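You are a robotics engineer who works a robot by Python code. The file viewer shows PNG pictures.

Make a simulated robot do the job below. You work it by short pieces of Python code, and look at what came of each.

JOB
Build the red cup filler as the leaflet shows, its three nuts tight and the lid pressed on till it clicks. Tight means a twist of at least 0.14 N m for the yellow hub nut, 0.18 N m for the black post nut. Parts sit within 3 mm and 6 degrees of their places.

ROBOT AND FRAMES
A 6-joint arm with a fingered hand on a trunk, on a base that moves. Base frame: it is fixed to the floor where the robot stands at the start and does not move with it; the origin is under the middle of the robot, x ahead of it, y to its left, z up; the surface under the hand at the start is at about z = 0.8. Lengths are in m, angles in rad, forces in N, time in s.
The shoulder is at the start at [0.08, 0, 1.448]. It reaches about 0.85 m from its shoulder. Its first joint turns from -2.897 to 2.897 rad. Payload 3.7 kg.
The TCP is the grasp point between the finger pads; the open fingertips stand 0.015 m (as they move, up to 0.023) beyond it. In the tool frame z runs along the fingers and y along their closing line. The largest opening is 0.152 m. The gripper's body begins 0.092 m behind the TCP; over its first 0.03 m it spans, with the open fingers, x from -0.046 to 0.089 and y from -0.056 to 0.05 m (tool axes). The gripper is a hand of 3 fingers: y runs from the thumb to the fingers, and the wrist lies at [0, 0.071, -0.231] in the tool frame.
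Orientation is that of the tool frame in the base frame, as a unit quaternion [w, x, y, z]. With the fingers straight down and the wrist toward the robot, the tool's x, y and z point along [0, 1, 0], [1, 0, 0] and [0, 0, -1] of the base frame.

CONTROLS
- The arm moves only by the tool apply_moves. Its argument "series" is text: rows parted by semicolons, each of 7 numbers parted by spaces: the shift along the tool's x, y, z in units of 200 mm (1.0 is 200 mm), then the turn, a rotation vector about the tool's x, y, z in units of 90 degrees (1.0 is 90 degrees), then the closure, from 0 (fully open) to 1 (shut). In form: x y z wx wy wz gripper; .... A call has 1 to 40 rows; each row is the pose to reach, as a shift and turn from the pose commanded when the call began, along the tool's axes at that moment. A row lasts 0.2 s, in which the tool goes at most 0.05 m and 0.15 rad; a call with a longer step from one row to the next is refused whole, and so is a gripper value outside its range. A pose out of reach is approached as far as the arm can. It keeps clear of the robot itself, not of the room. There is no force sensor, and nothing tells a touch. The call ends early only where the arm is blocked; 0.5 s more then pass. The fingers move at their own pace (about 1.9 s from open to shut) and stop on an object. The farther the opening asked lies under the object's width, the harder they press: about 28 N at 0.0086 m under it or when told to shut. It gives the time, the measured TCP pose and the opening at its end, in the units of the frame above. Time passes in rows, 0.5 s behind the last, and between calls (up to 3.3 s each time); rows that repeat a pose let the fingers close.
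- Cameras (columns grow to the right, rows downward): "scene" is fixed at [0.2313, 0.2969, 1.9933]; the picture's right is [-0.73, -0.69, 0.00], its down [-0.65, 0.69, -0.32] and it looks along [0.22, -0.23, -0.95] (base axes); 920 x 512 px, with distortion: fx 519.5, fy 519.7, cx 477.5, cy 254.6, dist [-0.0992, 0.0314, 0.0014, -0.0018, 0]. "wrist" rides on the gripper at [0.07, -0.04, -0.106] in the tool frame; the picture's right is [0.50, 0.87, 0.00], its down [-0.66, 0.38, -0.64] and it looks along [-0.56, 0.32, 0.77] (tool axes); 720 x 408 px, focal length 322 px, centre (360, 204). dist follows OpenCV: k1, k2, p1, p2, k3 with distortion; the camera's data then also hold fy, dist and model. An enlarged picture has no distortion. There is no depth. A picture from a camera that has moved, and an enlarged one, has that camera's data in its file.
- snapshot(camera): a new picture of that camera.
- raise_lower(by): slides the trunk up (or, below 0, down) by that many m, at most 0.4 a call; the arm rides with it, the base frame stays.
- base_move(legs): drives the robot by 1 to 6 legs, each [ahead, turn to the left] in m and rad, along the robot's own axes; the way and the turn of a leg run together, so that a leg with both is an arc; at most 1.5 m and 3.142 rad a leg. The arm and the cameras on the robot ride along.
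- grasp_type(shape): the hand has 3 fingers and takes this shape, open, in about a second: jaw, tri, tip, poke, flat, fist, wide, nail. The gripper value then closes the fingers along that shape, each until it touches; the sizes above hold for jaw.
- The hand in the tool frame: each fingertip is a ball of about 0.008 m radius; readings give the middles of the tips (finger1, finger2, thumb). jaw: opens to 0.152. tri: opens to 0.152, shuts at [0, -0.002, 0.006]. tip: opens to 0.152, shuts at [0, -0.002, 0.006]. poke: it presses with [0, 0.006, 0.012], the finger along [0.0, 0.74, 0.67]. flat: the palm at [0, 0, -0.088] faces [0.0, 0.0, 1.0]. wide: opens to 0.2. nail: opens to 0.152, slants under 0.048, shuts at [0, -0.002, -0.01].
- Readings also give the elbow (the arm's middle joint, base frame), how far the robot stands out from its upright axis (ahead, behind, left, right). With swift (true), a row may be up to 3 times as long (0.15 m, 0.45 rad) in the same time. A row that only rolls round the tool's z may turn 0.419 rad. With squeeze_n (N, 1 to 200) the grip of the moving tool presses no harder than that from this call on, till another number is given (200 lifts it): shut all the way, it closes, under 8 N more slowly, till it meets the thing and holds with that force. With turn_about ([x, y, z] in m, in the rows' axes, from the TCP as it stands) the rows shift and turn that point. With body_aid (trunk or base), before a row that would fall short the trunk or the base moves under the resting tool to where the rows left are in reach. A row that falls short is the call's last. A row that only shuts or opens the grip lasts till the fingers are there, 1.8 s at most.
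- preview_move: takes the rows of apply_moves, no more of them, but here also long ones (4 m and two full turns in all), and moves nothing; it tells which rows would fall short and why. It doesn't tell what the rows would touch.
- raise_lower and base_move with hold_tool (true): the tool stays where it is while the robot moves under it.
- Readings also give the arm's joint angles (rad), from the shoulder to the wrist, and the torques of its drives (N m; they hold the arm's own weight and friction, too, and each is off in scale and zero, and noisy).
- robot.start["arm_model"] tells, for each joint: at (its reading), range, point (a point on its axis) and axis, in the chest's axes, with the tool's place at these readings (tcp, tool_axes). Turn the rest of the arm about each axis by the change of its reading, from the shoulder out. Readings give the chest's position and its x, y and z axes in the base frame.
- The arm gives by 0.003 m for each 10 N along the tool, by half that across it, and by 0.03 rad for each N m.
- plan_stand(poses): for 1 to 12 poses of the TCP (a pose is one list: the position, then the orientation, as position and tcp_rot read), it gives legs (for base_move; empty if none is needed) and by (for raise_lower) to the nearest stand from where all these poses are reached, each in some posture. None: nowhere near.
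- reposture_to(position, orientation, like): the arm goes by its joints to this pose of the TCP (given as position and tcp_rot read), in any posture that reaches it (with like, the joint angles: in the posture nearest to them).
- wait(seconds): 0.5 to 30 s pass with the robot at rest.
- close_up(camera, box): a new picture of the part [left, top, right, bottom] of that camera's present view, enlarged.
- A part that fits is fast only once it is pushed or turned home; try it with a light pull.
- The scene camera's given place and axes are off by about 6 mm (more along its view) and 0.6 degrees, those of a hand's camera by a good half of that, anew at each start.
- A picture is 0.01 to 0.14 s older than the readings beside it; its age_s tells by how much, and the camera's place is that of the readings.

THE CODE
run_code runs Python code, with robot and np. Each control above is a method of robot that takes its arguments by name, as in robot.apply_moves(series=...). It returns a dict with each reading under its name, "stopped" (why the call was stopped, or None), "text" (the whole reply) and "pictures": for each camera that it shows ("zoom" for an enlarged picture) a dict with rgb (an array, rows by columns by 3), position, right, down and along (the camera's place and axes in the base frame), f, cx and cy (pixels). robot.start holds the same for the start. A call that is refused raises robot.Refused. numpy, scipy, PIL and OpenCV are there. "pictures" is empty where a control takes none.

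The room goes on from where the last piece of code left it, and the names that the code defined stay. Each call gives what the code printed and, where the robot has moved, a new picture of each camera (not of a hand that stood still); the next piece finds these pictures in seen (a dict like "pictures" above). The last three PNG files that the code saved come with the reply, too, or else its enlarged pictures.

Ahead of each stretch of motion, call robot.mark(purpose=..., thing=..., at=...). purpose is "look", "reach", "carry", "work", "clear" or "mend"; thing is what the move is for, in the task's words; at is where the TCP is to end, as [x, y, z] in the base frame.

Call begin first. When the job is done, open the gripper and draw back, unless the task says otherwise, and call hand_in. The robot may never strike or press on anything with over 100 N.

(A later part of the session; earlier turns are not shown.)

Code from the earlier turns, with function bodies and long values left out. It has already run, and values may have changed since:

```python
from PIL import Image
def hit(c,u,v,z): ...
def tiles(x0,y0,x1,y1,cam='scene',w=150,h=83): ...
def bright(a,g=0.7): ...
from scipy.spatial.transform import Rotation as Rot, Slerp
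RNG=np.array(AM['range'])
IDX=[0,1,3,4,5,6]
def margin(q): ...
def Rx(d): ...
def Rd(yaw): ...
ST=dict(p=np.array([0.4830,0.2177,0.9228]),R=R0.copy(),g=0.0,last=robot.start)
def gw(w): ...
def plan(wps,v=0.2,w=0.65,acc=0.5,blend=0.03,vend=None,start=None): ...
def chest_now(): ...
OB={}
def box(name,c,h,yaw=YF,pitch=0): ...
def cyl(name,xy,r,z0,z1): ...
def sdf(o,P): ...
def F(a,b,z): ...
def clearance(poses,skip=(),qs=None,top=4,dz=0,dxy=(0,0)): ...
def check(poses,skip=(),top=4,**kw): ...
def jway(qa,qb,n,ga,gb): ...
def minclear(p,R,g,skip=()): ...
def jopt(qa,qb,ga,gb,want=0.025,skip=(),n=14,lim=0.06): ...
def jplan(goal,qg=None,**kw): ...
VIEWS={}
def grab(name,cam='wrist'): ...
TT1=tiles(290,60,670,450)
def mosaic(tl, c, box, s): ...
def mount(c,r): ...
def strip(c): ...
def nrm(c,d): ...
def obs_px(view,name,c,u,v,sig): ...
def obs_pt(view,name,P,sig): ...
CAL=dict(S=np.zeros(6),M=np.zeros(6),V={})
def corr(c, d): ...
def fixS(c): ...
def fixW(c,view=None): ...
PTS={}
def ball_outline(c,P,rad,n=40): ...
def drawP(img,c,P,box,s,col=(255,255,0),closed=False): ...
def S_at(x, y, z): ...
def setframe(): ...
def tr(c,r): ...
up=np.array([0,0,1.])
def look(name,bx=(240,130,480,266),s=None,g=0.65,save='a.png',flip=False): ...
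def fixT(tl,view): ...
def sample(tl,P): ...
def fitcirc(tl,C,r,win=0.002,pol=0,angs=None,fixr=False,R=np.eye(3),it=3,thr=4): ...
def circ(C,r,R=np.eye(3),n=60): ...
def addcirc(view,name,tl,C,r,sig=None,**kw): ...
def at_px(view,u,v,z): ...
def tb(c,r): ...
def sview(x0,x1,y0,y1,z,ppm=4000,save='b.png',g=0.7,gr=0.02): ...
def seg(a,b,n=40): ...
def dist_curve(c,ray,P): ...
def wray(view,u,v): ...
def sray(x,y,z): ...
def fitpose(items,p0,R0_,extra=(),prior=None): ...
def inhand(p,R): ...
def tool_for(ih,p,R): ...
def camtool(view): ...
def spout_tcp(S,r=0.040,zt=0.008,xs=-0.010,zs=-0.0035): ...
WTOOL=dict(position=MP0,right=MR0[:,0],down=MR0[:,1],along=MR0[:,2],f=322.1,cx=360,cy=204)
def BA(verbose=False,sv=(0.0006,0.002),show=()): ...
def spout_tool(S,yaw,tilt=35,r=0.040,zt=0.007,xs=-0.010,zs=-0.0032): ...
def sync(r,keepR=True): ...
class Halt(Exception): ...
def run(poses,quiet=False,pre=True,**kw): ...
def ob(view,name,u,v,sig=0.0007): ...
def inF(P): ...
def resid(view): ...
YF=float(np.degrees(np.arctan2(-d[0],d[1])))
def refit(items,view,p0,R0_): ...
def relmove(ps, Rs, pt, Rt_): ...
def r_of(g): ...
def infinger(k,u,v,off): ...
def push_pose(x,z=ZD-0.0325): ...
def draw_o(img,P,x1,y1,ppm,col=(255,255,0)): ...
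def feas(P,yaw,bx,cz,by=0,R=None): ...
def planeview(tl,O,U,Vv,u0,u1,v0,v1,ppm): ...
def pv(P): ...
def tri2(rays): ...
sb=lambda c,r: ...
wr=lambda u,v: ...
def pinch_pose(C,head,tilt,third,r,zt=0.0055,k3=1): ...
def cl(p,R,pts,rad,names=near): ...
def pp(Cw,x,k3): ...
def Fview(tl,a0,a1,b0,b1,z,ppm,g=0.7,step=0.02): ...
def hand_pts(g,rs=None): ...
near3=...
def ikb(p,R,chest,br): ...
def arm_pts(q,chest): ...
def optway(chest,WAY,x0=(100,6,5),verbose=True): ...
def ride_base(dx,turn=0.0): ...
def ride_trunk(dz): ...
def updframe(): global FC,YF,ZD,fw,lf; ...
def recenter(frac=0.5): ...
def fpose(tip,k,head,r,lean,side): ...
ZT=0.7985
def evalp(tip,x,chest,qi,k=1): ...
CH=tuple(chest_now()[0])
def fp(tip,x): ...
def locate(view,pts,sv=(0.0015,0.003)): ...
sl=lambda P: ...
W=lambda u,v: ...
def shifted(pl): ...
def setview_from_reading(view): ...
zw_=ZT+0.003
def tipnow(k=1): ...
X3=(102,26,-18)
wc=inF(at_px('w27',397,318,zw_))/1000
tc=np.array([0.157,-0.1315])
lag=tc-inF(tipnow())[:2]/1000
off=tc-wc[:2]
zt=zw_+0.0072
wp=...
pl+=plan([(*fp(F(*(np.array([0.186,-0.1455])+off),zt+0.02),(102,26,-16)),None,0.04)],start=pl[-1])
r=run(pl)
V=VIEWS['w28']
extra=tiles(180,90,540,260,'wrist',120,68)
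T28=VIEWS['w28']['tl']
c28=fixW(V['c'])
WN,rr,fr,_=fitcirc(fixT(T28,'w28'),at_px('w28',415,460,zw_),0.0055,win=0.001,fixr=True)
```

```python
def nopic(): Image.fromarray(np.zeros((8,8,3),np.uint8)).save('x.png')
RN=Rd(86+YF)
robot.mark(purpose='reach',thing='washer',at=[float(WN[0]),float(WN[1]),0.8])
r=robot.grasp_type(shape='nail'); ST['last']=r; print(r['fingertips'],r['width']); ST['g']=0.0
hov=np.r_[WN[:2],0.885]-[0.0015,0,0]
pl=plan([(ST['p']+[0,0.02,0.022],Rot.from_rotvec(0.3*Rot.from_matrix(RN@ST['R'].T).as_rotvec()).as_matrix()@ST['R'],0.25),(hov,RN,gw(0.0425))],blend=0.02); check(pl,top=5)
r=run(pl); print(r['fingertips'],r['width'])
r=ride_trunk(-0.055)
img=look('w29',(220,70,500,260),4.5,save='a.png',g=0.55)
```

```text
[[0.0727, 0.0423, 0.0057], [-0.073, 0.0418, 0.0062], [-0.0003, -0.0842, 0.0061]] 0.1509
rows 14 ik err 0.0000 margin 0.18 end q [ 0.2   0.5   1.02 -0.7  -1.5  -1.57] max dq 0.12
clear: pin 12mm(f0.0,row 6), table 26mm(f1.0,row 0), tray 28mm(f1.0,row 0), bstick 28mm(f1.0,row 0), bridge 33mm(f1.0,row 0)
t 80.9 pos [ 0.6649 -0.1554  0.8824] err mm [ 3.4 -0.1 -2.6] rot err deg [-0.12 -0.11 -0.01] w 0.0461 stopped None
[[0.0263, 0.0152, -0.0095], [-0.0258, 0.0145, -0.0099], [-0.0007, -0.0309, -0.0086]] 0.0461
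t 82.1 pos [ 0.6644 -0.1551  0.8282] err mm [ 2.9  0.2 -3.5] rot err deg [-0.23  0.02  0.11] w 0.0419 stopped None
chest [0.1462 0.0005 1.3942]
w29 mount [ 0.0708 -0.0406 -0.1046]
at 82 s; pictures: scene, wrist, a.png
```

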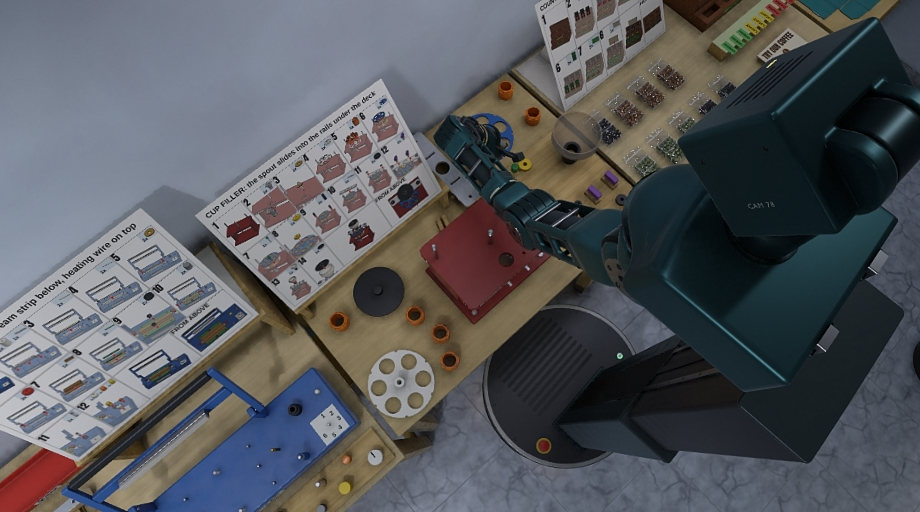

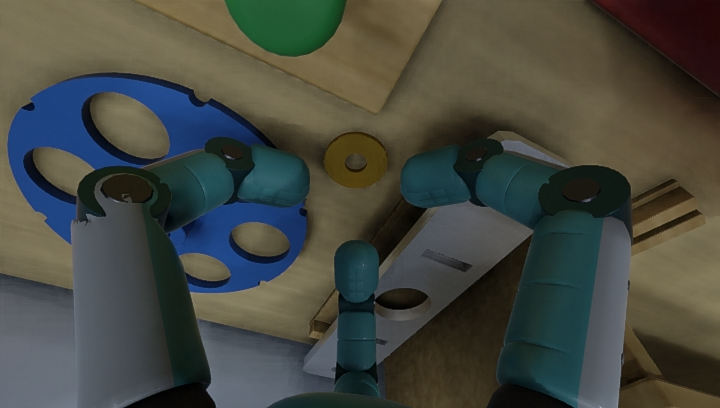

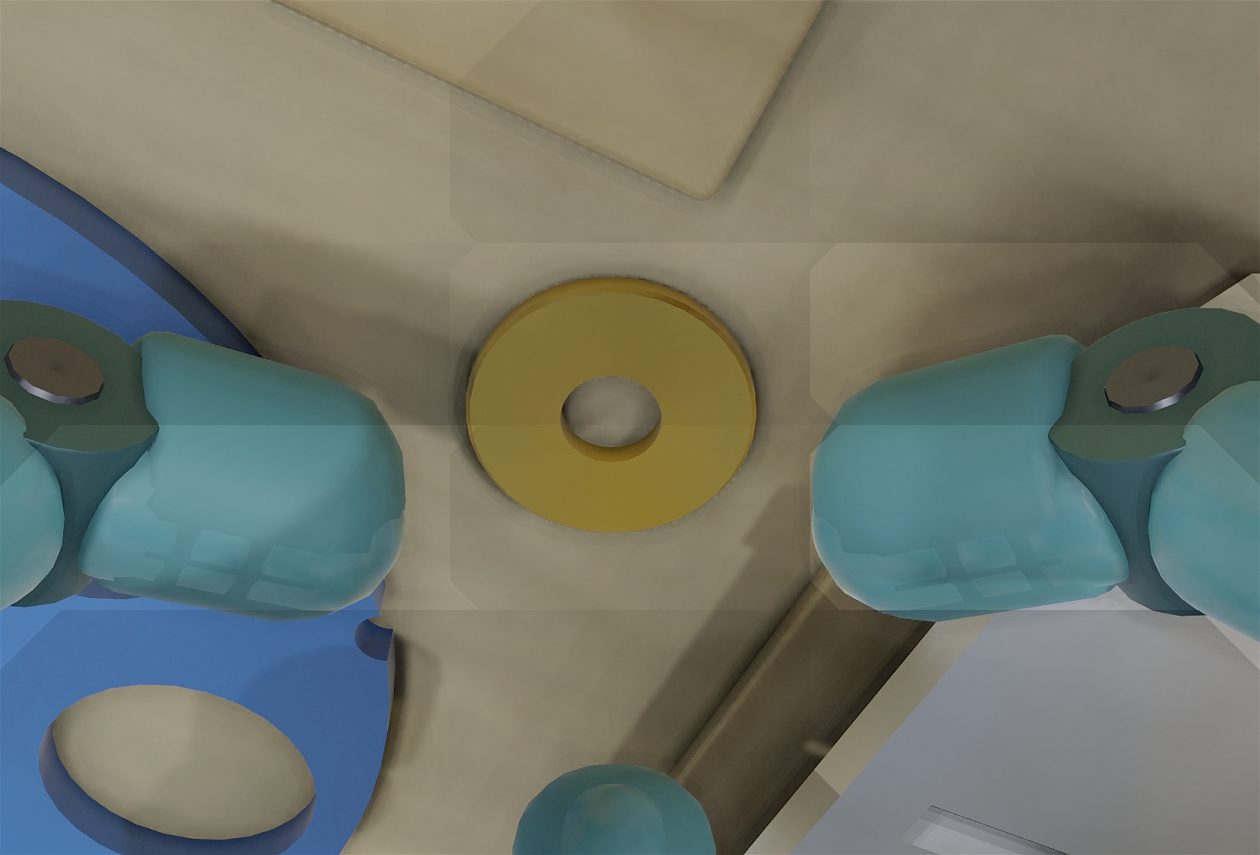

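```python
WC=fixW(WTOOL); print(ST['last']['fingertips'])
print('joints',infinger(2,220+55/4.5,70+370/4.5,0.0095),infinger(0,220+1153/4.5,70+378/4.5,0.0095),infinger(2,124,188,0.0115),infinger(0,581,188,0.0115))
V=VIEWS['w29']
addcirc('w29','wn',V['tl'],at_px('w29',611,419,zw_),0.0055,win=0.0015,pol=0); addcirc('w28','wn',T28,WN,0.0055,win=0.001)
ob('w29','trayc',708,197,0.002)
c29=fixW(V['c']); obs_px('w29','brc',V['c'],403,303,0.004)
BA(show=('wn','trayc')); resid('w29'); updframe()
a,b=camtool('w29'); print('tool',inF(a),'err',(a-ST['p'])*1000,'washer',inF(PTS['wn']),'bridge edge',inF(at_px('w29',830,855,0.8215)),inF(at_px('w29',990,612,0.8215)),'bhub',inF(PTS['bhub'])); nopic()
```

```text
[[0.0247, 0.0162, -0.01], [-0.0247, 0.0149, -0.0098], [-0.0002, -0.0295, -0.0102]]
joints [ 0.0516 -0.017 ] [ 0.0509 -0.0176] [ 0.0675 -0.049 ] [ 0.0672 -0.049 ]
w29 wn [ 0.6629 -0.1566  0.8015] r 0.0055 inl 1.00
w28 wn [ 0.663  -0.1553  0.8015] r 0.0056 inl 1.00
cost 1037.4 n 214 S [ 0.0005 -0.0065  0.0144  0.004  -0.0107  0.0007] 
M [ 0.0011 -0.0031 -0.0085  0.003   0.0006  0.002 ] sd [0.0003 0.0009 0.001  0.0015 0.0018 0.0014]
trayc [ 0.6874 -0.0701  0.6219] [ 95.8 156.2 326. ]
wn [ 0.6635 -0.1551  0.8   ] [0.5 0.6 1.6]
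w29 wn(-0.0,-0.0) trayc(49.7,-0.4) brc(-1.3,1.9)
frame [0.4857 0.0058] -4.466195275927324 0.9503143328019588
tool [ 190.17 -145.97 -122.06] err [ 2.4432  0.7635 -3.4486] washer [ 189.79 -146.55 -150.34] bridge edge [ 222.2  -101.05 -128.81] [ 181.27 -106.18 -128.81] bhub [ 263.27 -225.45 -131.83]
at 82 s; pictures: x.png
```

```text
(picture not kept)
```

```python
PTS['trayc']=F(0.159,-0.150,0.808); BA(show=('wn','trayc','cup0')); resid('w29'); updframe()
a,b=camtool('w29'); print('tool',inF(a),a,'err',(a-ST['p'])*1000,'washer',inF(PTS['wn']),'bridge edge',inF(at_px('w29',830,855,0.8215)),inF(at_px('w29',990,612,0.8215)),'bhub',inF(PTS['bhub'])); nopic()
```

```text
cost 99.7 n 214 S [ 0.0002 -0.0071  0.0191  0.0038 -0.0103  0.0013] 
M [ 0.0012 -0.0034 -0.007   0.0014  0.0001  0.0017] sd [0.0003 0.0008 0.001  0.0015 0.0017 0.0014]
cup0 [0.3935 0.2337 0.8378] [0.8 0.8 1.1]
trayc [ 0.6335 -0.1578  0.8084] [0.6 0.6 1.6]
wn [ 0.6633 -0.1561  0.8028] [0.5 0.5 1.5]
w29 wn(0.0,0.0) trayc(-0.0,-0.0) brc(0.1,1.1)
frame [0.4861 0.0054] -4.506227194995003 0.9496400187163754
tool [ 190.96 -145.82 -121.16] [ 0.665  -0.1549  0.8285] err [ 3.475   0.3383 -3.2168] washer [ 189.33 -147.13 -146.87] bridge edge [ 222.98 -101.27 -128.14] [ 182.25 -106.44 -128.14] bhub [ 261.82 -224.37 -130.82]
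at 82 s; pictures: x.png
```

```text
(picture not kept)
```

```python
ERR=0.5*(a-ST['p'])+0.5*(np.array(ST['last']['position'])-ST['p'])
ST['p']=ST['p']+ERR      # take the lasting offset into the tracked pose
RN=Rd(89+YF); G=F(0.189,-0.148,0.7985)
pl=plan([(G+0.008*up,RN,None,0.04),(G,None,None,0.012)],v=0.04,blend=0.002)
r=run(pl); print(r['fingertips'],r['joint torques'])
img=look('w30',(220,130,500,290),4.5,save='a.png',g=0.55)
```

```text
t 83.9 pos [ 0.6636 -0.1555  0.7984] err mm [ 0.7  1.5 -0.1] rot err deg [-0.01 -0.11 -0.22] w 0.0419 stopped None
[[0.0247, 0.0162, -0.01], [-0.0247, 0.0149, -0.0098], [-0.0002, -0.0295, -0.0102]] [-0.92, 17.01, 1.1, 2.14, -0.78, -0.07, 0.14]
w30 mount [ 0.0701 -0.0407 -0.1056]
at 84 s; pictures: scene, wrist, a.png
```

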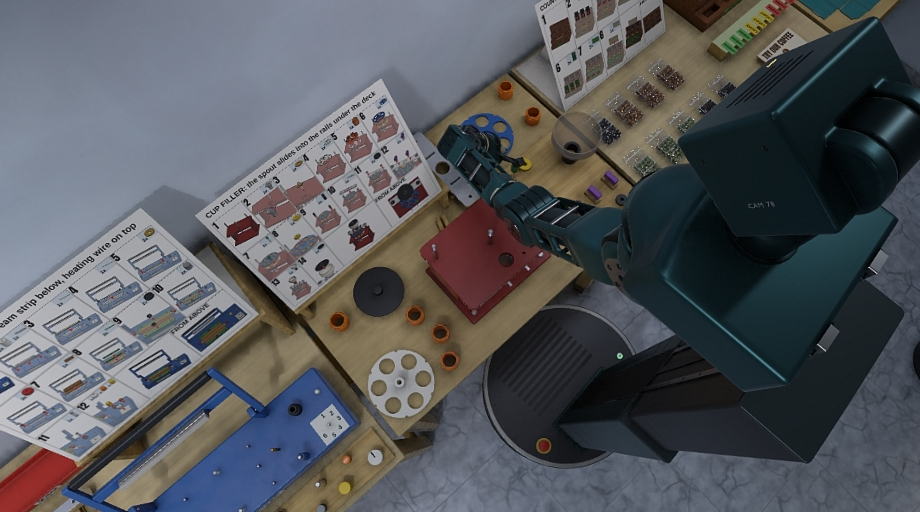

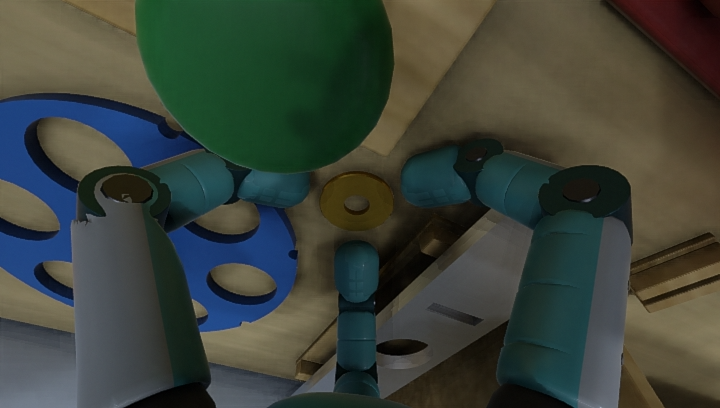

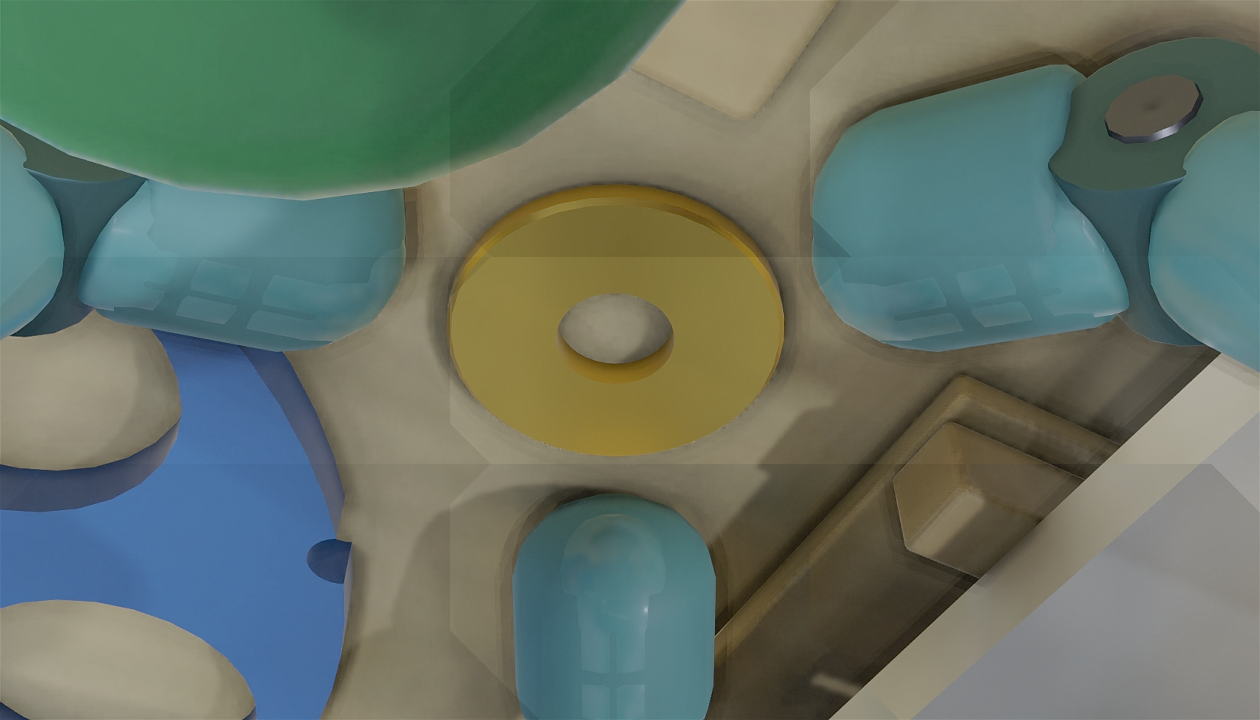

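```python
V=VIEWS['w30']
addcirc('w30','wn',V['tl'],at_px('w30',616,337,0.8025),0.0055,win=0.001,pol=0); ob('w30','trayc',752,117,0.003)
BA(show=('wn','trayc')); resid('w30')
a,b=camtool('w30'); print('tool',a,'washer in tool',b.T@(PTS['wn']-a))
cam=fixW(V['c'],'w30')['position']; print('camera',inF(cam),cam)
print('pin',inF(S_at(*tr(478,143),0.885)),inF(S_at(*tr(478,143),0.89))); nopic()
```

```text
w30 wn [ 0.6641 -0.1561  0.8025] r 0.0056 inl 0.92
cost 100.9 n 218 S [ 0.0002 -0.0071  0.0191  0.0038 -0.0103  0.0014] 
M [ 0.0012 -0.0035 -0.007   0.0013  0.0001  0.0017] sd [0.0003 0.0008 0.001  0.0015 0.0017 0.0014]
trayc [ 0.6336 -0.1578  0.8087] [0.5 0.5 1.5]
wn [ 0.6633 -0.1562  0.803 ] [0.5 0.4 1.4]
w30 wn(0.0,0.0) trayc(-0.2,-0.1)
tool [ 0.6639 -0.1563  0.7986] washer in tool [ 0.0006  0.     -0.0044]
camera [ 111.49 -188.01  -42.73] [ 0.5825 -0.1908  0.9069]
pin [ 119.29 -189.33  -64.6 ] [ 117.52 -187.27  -59.6 ]
at 84 s; pictures: x.png
```

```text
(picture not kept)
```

```python
G=ST['p']-0.0018*up; g=ST['g']
r=run([(G,RN,g),(G,RN,g)]); print(r['joint torques'])
r=run([(G,RN,1.0)]*1,squeeze_n=5); print(r['fingertips'],r['width'])
img=look('w31',(260,130,460,280),5,save='a.png',g=0.55)
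```

```text
t 84.3 pos [ 0.6636 -0.1555  0.7979] err mm [0.7 1.5 1.2] rot err deg [-0.01 -0.23 -0.22] w 0.0418 stopped None
[-1.13, 16.23, 0.97, 1.68, -0.68, 0.15, 0.23]
t 85.0 pos [ 0.6636 -0.1568  0.7981] err mm [0.7 0.2 1.4] rot err deg [-0.13 -0.22 -0.22] w 0.0312 stopped None
[[0.0208, 0.0127, -0.0095], [-0.0189, 0.0108, -0.0105], [-0.0012, -0.0226, -0.0102]] 0.0312
w31 mount [ 0.0703 -0.0396 -0.1045]
at 85 s; pictures: scene, wrist, a.png
```

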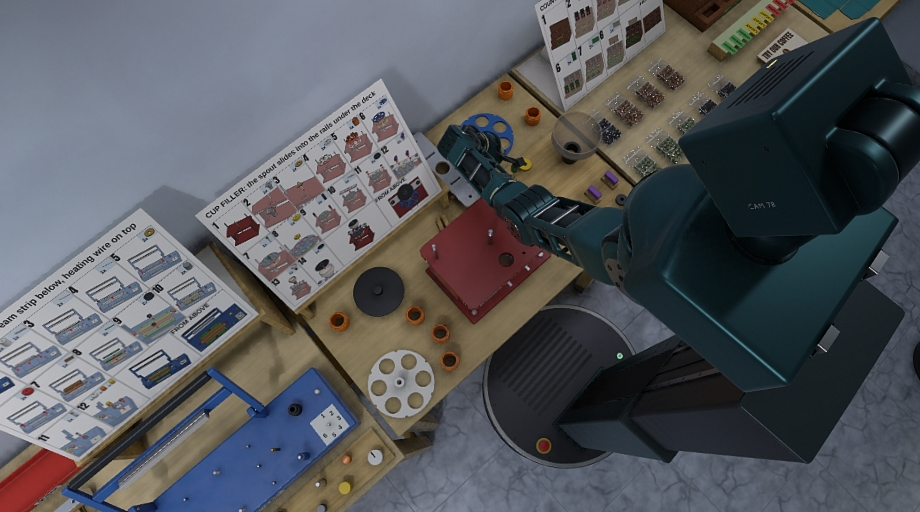

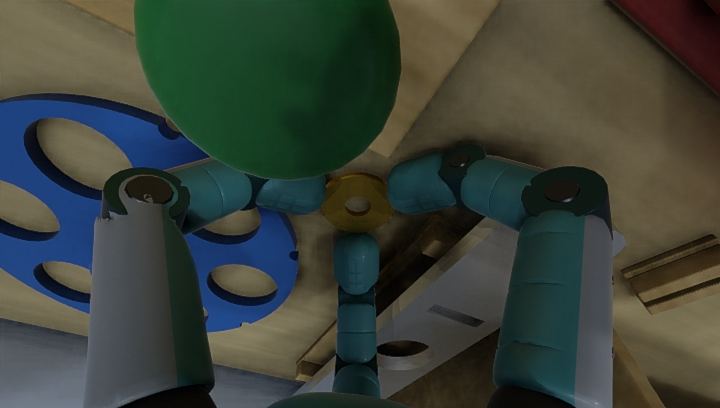

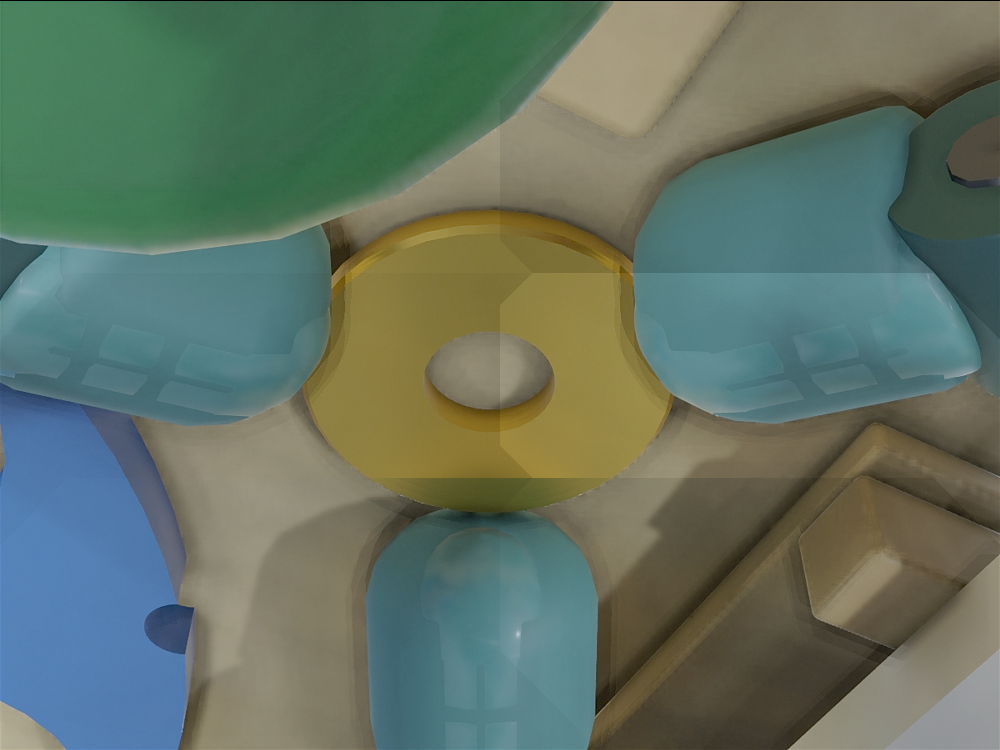

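```python
import inspect
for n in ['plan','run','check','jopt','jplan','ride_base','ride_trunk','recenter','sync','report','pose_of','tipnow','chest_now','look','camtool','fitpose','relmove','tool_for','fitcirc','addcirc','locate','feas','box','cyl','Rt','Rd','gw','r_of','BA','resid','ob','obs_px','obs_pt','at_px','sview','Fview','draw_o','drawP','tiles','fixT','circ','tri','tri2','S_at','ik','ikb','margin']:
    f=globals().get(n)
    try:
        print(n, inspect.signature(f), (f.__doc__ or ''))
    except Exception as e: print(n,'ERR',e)
print(ST.keys()); print(ST['p'],ST['g'])
print(list(OB.keys()) if isinstance(OB,dict) else len(OB))
print(list(PTS.keys()))
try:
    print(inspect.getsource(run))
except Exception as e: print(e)
nopic()
```

```text
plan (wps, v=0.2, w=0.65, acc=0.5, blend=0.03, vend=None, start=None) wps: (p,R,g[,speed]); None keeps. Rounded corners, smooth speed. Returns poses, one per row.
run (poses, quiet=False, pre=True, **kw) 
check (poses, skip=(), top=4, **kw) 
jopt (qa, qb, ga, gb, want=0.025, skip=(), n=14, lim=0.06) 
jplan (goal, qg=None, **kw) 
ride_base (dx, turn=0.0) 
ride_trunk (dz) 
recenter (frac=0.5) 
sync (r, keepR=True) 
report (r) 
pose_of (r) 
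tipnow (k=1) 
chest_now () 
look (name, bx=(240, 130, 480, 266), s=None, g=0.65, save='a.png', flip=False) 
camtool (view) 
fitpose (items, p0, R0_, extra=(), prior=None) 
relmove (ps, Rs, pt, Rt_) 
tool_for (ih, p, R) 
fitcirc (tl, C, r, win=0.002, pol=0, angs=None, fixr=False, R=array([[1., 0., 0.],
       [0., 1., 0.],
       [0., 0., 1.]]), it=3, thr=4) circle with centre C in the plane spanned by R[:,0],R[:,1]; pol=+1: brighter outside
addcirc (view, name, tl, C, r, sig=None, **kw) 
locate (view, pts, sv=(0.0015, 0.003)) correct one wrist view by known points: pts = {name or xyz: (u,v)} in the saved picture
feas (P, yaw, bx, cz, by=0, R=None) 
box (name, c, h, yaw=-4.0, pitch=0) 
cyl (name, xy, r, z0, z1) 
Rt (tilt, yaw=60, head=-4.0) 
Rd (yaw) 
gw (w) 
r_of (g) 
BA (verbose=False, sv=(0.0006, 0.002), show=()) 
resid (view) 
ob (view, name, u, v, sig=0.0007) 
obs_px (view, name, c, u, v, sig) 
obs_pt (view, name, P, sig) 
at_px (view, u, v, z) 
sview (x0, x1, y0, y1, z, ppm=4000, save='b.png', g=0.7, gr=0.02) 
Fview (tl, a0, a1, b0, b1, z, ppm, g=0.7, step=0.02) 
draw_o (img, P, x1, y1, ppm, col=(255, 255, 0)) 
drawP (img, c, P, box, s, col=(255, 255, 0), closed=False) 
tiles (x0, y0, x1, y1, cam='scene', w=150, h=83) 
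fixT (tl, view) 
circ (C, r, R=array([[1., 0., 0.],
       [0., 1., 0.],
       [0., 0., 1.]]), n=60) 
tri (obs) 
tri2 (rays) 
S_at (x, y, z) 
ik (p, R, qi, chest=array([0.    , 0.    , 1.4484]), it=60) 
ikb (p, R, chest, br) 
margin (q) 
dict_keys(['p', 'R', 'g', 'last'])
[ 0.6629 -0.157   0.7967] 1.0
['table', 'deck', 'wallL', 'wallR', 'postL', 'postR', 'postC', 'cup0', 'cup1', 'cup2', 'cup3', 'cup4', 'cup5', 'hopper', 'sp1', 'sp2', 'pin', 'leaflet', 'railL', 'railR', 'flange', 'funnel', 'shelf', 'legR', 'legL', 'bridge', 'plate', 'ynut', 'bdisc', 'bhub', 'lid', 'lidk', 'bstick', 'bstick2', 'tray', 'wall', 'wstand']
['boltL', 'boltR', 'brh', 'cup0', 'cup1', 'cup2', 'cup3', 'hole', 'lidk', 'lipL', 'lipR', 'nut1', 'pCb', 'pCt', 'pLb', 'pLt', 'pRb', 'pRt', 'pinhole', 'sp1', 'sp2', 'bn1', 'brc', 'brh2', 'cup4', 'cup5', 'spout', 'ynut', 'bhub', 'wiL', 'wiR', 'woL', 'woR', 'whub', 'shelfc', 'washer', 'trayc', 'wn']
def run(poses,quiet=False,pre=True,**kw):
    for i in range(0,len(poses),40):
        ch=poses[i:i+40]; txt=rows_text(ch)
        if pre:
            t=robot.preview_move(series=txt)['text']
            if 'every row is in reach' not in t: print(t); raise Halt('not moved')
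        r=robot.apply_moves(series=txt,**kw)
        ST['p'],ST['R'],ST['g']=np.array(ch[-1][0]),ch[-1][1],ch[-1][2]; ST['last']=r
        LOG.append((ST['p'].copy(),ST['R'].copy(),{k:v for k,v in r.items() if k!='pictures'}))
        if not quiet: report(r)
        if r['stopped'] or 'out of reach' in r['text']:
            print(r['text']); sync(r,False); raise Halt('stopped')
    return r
at 85 s; pictures: x.png
```

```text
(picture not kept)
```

```python
nopic()
```

```text
at 85 s; pictures: x.png
```

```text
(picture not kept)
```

```python
nopic()
```

```text
at 85 s; pictures: x.png
```

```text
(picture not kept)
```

```python
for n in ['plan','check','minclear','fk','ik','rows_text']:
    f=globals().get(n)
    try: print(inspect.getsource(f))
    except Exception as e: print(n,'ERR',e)
print(RNG, IDX)
print({k:v for k,v in ST['last'].items() if k not in('pictures','text')})
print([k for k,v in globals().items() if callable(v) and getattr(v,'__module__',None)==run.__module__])
nopic()
```

```text
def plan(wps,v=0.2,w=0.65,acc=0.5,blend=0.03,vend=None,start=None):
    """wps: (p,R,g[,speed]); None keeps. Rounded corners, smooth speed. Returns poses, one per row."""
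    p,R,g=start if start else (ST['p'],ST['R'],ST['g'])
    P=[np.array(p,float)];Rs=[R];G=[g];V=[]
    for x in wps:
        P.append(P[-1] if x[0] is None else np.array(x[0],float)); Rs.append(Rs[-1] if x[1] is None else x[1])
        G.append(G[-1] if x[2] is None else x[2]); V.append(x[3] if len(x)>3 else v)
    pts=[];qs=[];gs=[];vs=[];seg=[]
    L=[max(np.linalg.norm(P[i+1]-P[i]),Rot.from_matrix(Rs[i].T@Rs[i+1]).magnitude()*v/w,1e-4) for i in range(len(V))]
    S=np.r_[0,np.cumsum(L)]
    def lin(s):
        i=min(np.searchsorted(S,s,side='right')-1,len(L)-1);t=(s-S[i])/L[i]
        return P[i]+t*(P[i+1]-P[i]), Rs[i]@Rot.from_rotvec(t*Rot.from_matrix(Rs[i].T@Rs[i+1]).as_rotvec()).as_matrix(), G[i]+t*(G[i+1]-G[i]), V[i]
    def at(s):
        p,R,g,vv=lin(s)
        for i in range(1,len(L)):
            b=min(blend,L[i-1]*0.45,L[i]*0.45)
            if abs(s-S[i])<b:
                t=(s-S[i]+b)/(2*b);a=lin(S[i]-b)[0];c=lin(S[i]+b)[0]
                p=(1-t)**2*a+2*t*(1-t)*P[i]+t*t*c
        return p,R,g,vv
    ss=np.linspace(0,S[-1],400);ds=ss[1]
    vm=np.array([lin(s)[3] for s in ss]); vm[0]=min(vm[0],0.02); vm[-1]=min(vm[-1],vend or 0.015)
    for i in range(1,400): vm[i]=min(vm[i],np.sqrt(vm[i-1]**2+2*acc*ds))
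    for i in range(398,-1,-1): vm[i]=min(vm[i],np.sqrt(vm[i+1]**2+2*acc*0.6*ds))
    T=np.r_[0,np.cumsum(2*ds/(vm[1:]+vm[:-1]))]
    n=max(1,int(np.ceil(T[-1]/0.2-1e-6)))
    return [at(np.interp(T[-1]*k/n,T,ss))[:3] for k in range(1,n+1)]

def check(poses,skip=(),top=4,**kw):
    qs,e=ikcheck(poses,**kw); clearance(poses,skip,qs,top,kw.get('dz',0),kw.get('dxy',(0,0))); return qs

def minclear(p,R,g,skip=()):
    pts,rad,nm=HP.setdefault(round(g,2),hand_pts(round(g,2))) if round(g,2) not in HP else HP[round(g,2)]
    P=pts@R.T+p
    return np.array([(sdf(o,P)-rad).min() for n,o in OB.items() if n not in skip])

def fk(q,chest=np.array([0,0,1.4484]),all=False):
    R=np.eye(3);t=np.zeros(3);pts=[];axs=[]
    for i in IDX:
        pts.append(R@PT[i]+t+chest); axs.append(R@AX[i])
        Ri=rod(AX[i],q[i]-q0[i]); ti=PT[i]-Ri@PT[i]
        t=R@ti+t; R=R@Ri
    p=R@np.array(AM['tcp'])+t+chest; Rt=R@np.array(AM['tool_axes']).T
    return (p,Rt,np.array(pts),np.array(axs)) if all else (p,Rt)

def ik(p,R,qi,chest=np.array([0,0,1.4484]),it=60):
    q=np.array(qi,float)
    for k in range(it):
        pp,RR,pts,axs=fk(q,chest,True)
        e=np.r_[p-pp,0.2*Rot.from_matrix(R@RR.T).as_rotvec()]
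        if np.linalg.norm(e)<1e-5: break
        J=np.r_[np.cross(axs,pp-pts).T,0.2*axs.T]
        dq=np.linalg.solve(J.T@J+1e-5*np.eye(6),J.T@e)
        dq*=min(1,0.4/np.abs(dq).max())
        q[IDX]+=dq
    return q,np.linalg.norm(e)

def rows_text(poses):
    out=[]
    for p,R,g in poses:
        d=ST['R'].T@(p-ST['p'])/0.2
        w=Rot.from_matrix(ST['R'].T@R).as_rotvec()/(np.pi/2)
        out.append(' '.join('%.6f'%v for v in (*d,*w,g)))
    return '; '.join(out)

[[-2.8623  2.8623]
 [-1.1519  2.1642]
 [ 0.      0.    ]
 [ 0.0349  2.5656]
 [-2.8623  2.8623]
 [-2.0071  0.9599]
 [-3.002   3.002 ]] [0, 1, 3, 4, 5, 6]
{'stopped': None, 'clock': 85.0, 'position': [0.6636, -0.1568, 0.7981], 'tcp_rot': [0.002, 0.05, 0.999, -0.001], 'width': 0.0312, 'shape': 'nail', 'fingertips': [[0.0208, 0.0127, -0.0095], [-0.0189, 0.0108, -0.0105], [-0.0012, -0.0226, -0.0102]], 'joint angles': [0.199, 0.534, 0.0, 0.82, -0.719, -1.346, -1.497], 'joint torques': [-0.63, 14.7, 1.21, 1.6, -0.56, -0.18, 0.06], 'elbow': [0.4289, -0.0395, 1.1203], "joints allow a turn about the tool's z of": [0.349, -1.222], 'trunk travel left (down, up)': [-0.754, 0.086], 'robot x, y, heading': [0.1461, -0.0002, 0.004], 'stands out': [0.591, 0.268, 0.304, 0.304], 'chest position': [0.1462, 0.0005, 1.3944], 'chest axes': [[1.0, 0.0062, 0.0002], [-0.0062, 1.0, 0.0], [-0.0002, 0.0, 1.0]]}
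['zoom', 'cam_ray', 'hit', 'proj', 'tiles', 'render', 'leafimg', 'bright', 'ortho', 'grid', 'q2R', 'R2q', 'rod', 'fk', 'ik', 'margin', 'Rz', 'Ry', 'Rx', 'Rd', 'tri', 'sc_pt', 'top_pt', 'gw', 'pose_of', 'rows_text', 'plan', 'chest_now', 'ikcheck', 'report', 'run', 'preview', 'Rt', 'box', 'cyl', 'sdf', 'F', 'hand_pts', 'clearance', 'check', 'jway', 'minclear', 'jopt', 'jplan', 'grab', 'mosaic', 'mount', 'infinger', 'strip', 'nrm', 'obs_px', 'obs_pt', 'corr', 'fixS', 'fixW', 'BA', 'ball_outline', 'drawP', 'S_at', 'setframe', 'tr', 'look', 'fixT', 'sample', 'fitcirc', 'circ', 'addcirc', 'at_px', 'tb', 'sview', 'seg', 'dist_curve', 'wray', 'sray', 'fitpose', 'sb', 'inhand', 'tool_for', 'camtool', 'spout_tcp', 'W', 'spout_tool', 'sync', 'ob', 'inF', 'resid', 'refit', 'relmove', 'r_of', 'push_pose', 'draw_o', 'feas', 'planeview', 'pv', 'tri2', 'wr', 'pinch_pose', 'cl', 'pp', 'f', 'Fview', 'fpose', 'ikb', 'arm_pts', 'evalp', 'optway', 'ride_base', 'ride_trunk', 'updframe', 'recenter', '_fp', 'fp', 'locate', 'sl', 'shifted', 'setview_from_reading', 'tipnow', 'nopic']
at 85 s; pictures: x.png
```

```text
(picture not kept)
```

```python
img=look('w32',(240,110,480,280),save='a.png')
Image.fromarray(bright(VIEWS['w32']['c']['rgb'],0.7)).save('b.png')
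for bx,cz in [(0.146,1.394),(0.146,1.47),(0.1,1.47),(0.05,1.47),(0.0,1.47)]:
    print(bx,cz,[ (y,[int(feas(F(0,0,z),y,bx,cz)[0]) for z in (0.95,1.0,1.05)]) for y in range(60,181,15)])
```

```text
w32 mount [ 0.0703 -0.0396 -0.1045]
0.146 1.394 [(60, [0, 0, 0]), (75, [0, 0, 0]), (90, [0, 0, 0]), (105, [0, 0, 0]), (120, [1, 0, 0]), (135, [1, 1, 0]), (150, [1, 0, 0]), (165, [1, 0, 0]), (180, [0, 0, 0])]
0.146 1.47 [(60, [0, 0, 0]), (75, [0, 0, 0]), (90, [0, 0, 0]), (105, [1, 0, 0]), (120, [1, 1, 0]), (135, [1, 1, 1]), (150, [1, 1, 1]), (165, [0, 1, 1]), (180, [0, 0, 0])]
0.1 1.47 [(60, [0, 0, 0]), (75, [0, 0, 0]), (90, [0, 0, 0]), (105, [1, 1, 0]), (120, [1, 1, 1]), (135, [1, 1, 1]), (150, [1, 1, 1]), (165, [1, 1, 1]), (180, [0, 0, 0])]
0.05 1.47 [(60, [0, 0, 0]), (75, [0, 0, 0]), (90, [1, 0, 0]), (105, [1, 1, 0]), (120, [1, 1, 1]), (135, [1, 1, 1]), (150, [1, 1, 1]), (165, [1, 1, 1]), (180, [0, 0, 0])]
0.0 1.47 [(60, [0, 0, 0]), (75, [0, 0, 0]), (90, [1, 0, 0]), (105, [1, 1, 1]), (120, [1, 1, 1]), (135, [1, 1, 1]), (150, [1, 1, 1]), (165, [1, 1, 1]), (180, [0, 0, 0])]
at 85 s; pictures: a.png, b.png
```

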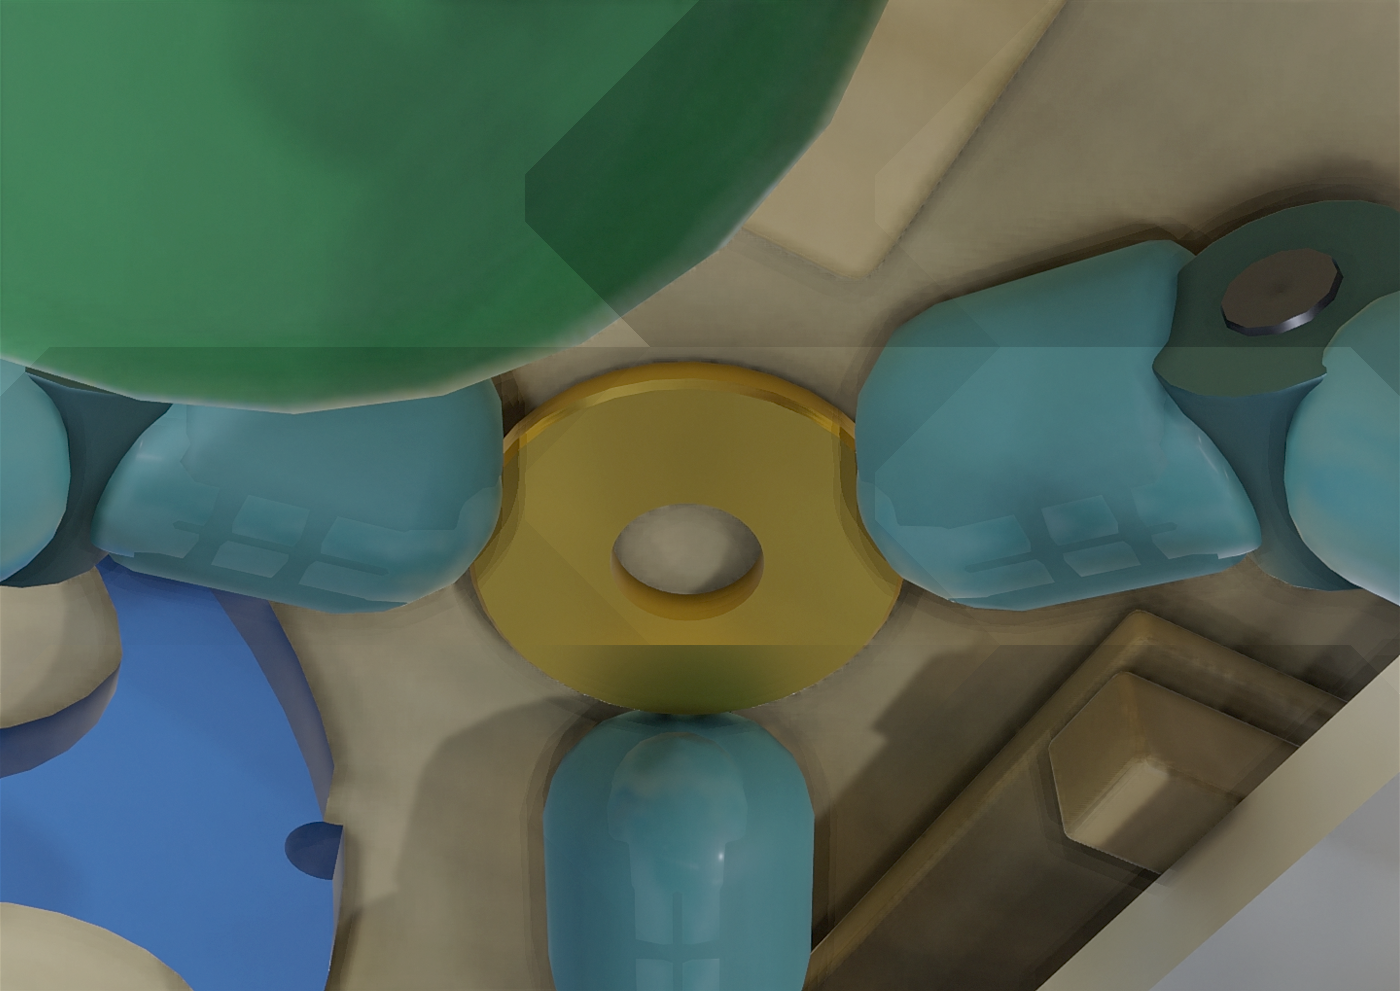

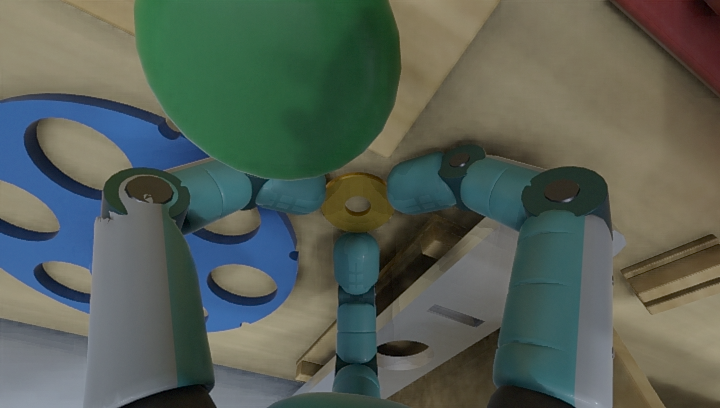

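```python
p0=ST['p'].copy()
robot.mark(purpose='carry',thing='brass washer',at=[float(v) for v in F(0,0,1.035)])
ps=[(p0+[0,0,0.008*k],ST['R'],1.0) for k in range(1,5)]+[(p0+[0,0,0.032+d],ST['R'],1.0) for d in (0.012,0.024,0.032)]
check(ps,skip=('table','tray'))
r=run(ps)
print(r['fingertips'])
img=look('w33',(240,110,480,280),save='a.png')
```

```text
rows 7 ik err 0.0000 margin 0.45 end q [ 0.2   0.48  1.16 -0.69 -1.56 -1.69] max dq 0.06
clear: bdisc 12mm(f2.0,row 0), postR 12mm(forearm,row 0), bstick 14mm(f0.1,row 0), bridge 15mm(f0.1,row 0)
t 86.8 pos [ 0.6623 -0.1554  0.8614] err mm [-0.6  1.6  0.7] rot err deg [-0.01 -0.11 -0.22] w 0.0253 stopped None
[[0.0183, 0.0111, -0.0105], [-0.0179, 0.0104, -0.0105], [-0.0001, -0.022, -0.0094]]
w33 mount [ 0.0712 -0.0399 -0.1055]
at 87 s; pictures: scene, wrist, a.png
```

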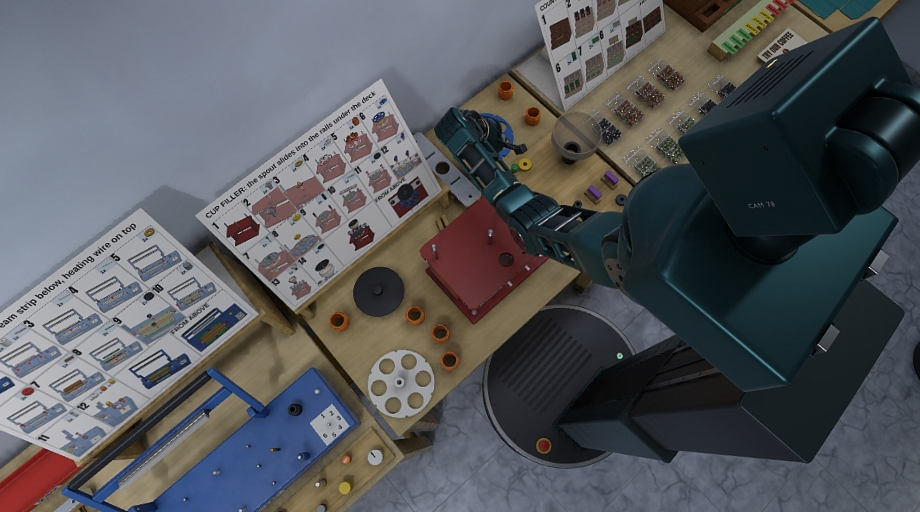

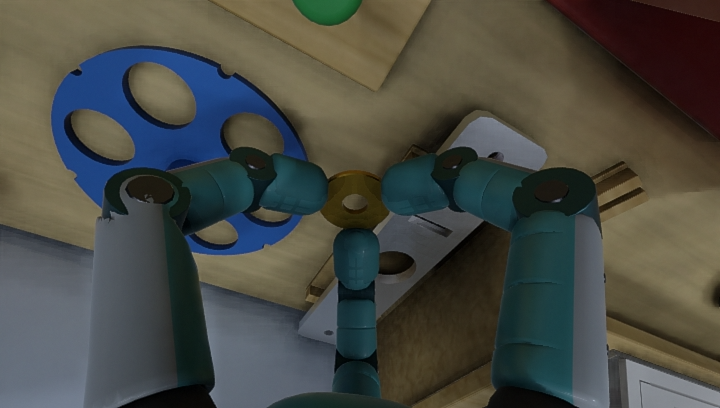

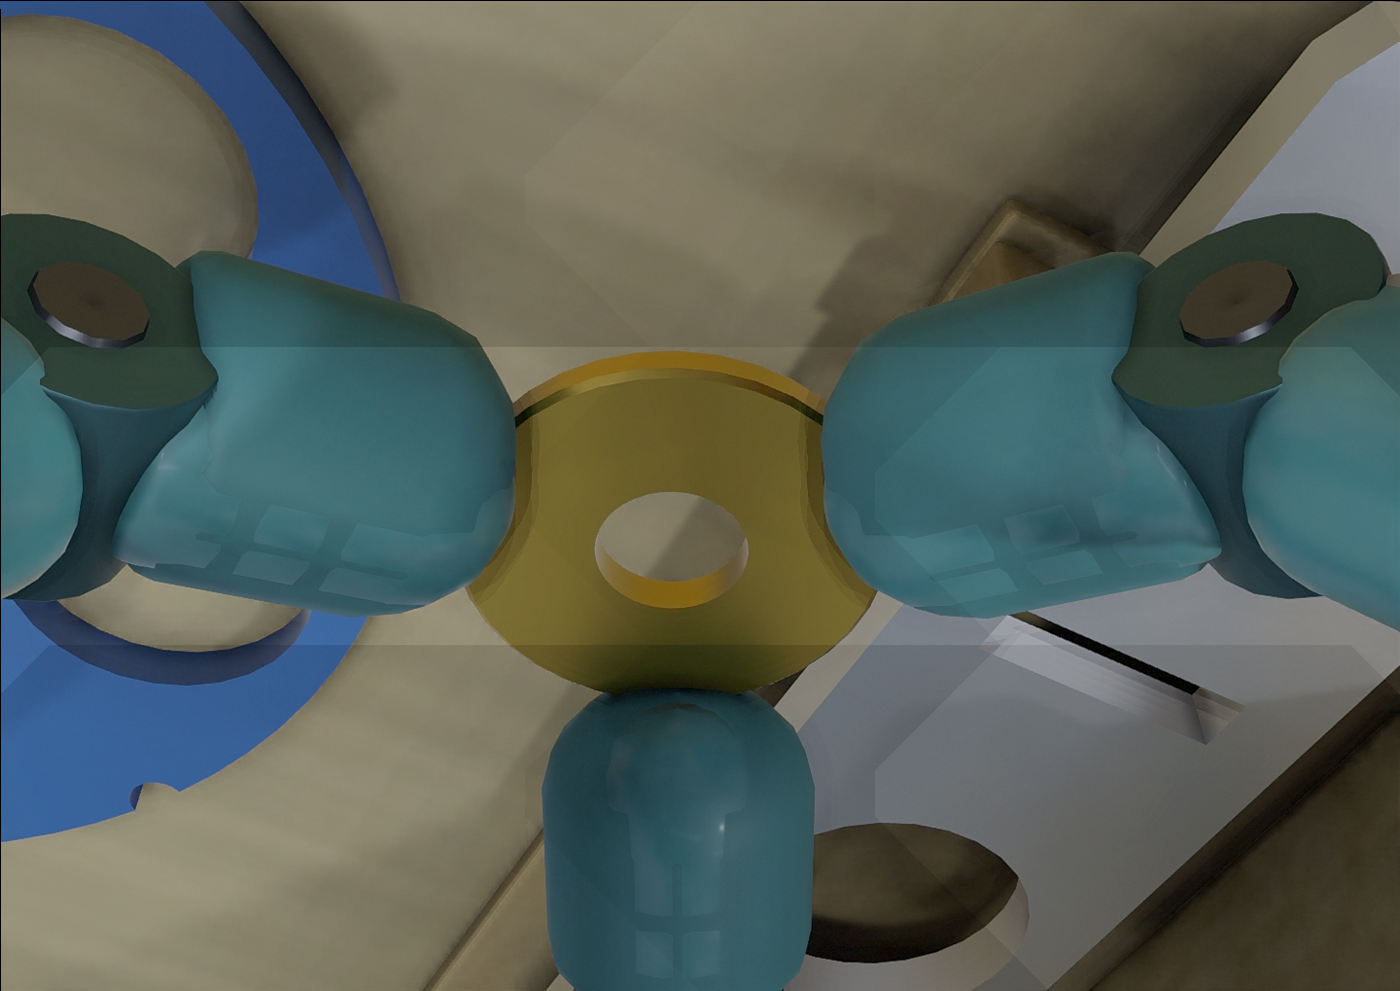

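```python
c,_=chest_now(); print(c, ST['last']['trunk travel left (down, up)'])
for y in (125,135,140,145,150):
    for z in (0.95,1.04,1.06,1.075):
        ok,q=feas(F(0,0,z),y,0.146,1.477); print(y,z,ok,q[IDX].round(2),round(margin(q),2))
dz=0.08
st=(ST['p']+[0,0,dz],ST['R'],1.0)
ps=plan([(st[0]+[0,0,0.11],Rd(100),1.0),(F(0.02,-0.02,1.055),Rd(138),1.0),(F(0,0,1.036),Rd(140),1.0)],v=0.15,w=0.5,acc=0.3,start=st)
qs=check(ps,dz=dz)
print(np.array(qs)[:,IDX].round(2))
nopic()
```

```text
[0.1469 0.0015 1.3943] [-0.754, 0.086]
125 0.95 True [-0.28 -0.19  2.07 -0.65 -1.6  -2.02] 0.4
125 1.04 True [-0.28 -0.09  2.34 -0.7  -1.89 -2.25] 0.11
125 1.06 True [-0.28 -0.06  2.39 -0.72 -1.96 -2.31] 0.04
125 1.075 False [-0.28 -0.02  2.43 -0.74 -2.01 -2.36] -0.01
135 0.95 True [-0.26 -0.23  2.1  -0.59 -1.49 -2.17] 0.47
135 1.04 True [-0.26 -0.13  2.37 -0.61 -1.8  -2.38] 0.19
135 1.06 True [-0.26 -0.09  2.43 -0.62 -1.88 -2.43] 0.13
135 1.075 True [-0.26 -0.05  2.46 -0.64 -1.93 -2.48] 0.07
140 0.95 True [-0.24 -0.24  2.11 -0.55 -1.43 -2.25] 0.45
140 1.04 True [-0.24 -0.14  2.39 -0.56 -1.76 -2.45] 0.18
140 1.06 True [-0.24 -0.1   2.44 -0.57 -1.83 -2.5 ] 0.12
140 1.075 True [-0.24 -0.07  2.48 -0.58 -1.89 -2.54] 0.09
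145 0.95 True [-0.22 -0.26  2.12 -0.51 -1.38 -2.33] 0.44
145 1.04 True [-0.22 -0.16  2.4  -0.5  -1.71 -2.52] 0.16
145 1.06 True [-0.22 -0.12  2.46 -0.51 -1.79 -2.56] 0.11
145 1.075 True [-0.22 -0.08  2.49 -0.52 -1.86 -2.6 ] 0.07
150 0.95 True [-0.2  -0.27  2.13 -0.46 -1.33 -2.43] 0.43
150 1.04 True [-0.2  -0.17  2.41 -0.44 -1.67 -2.59] 0.15
150 1.06 True [-0.2  -0.13  2.47 -0.45 -1.76 -2.63] 0.1
150 1.075 True [-0.2  -0.09  2.51 -0.46 -1.82 -2.67] 0.06
rows 15 ik err 0.0000 margin 0.17 end q [-0.23 -0.15  2.39 -0.55 -1.75 -2.45] max dq 0.13
clear: postC 9mm(f1.0,row 14), postR 37mm(f0.0,row 8), deck 58mm(f0.2,row 0), postL 75mm(f1.2,row 14)
[[ 0.2   0.47  1.21 -0.69 -1.58 -1.74]
 [ 0.21  0.46  1.31 -0.69 -1.61 -1.83]
 [ 0.21  0.46  1.43 -0.68 -1.65 -1.96]
 [ 0.21  0.46  1.53 -0.66 -1.7  -2.08]
 [ 0.2   0.44  1.64 -0.65 -1.73 -2.18]
 [ 0.18  0.37  1.77 -0.63 -1.75 -2.27]
 [ 0.14  0.29  1.9  -0.61 -1.76 -2.34]
 [ 0.11  0.22  2.02 -0.59 -1.77 -2.4 ]
 [ 0.06  0.15  2.12 -0.57 -1.78 -2.45]
 [ 0.01  0.08  2.22 -0.55 -1.79 -2.49]
 [-0.05  0.01  2.31 -0.53 -1.79 -2.52]
 [-0.11 -0.05  2.38 -0.52 -1.79 -2.54]
 [-0.17 -0.1   2.39 -0.54 -1.77 -2.5 ]
 [-0.21 -0.13  2.39 -0.55 -1.76 -2.47]
 [-0.23 -0.15  2.39 -0.55 -1.75 -2.45]]
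at 87 s; pictures: x.png
```

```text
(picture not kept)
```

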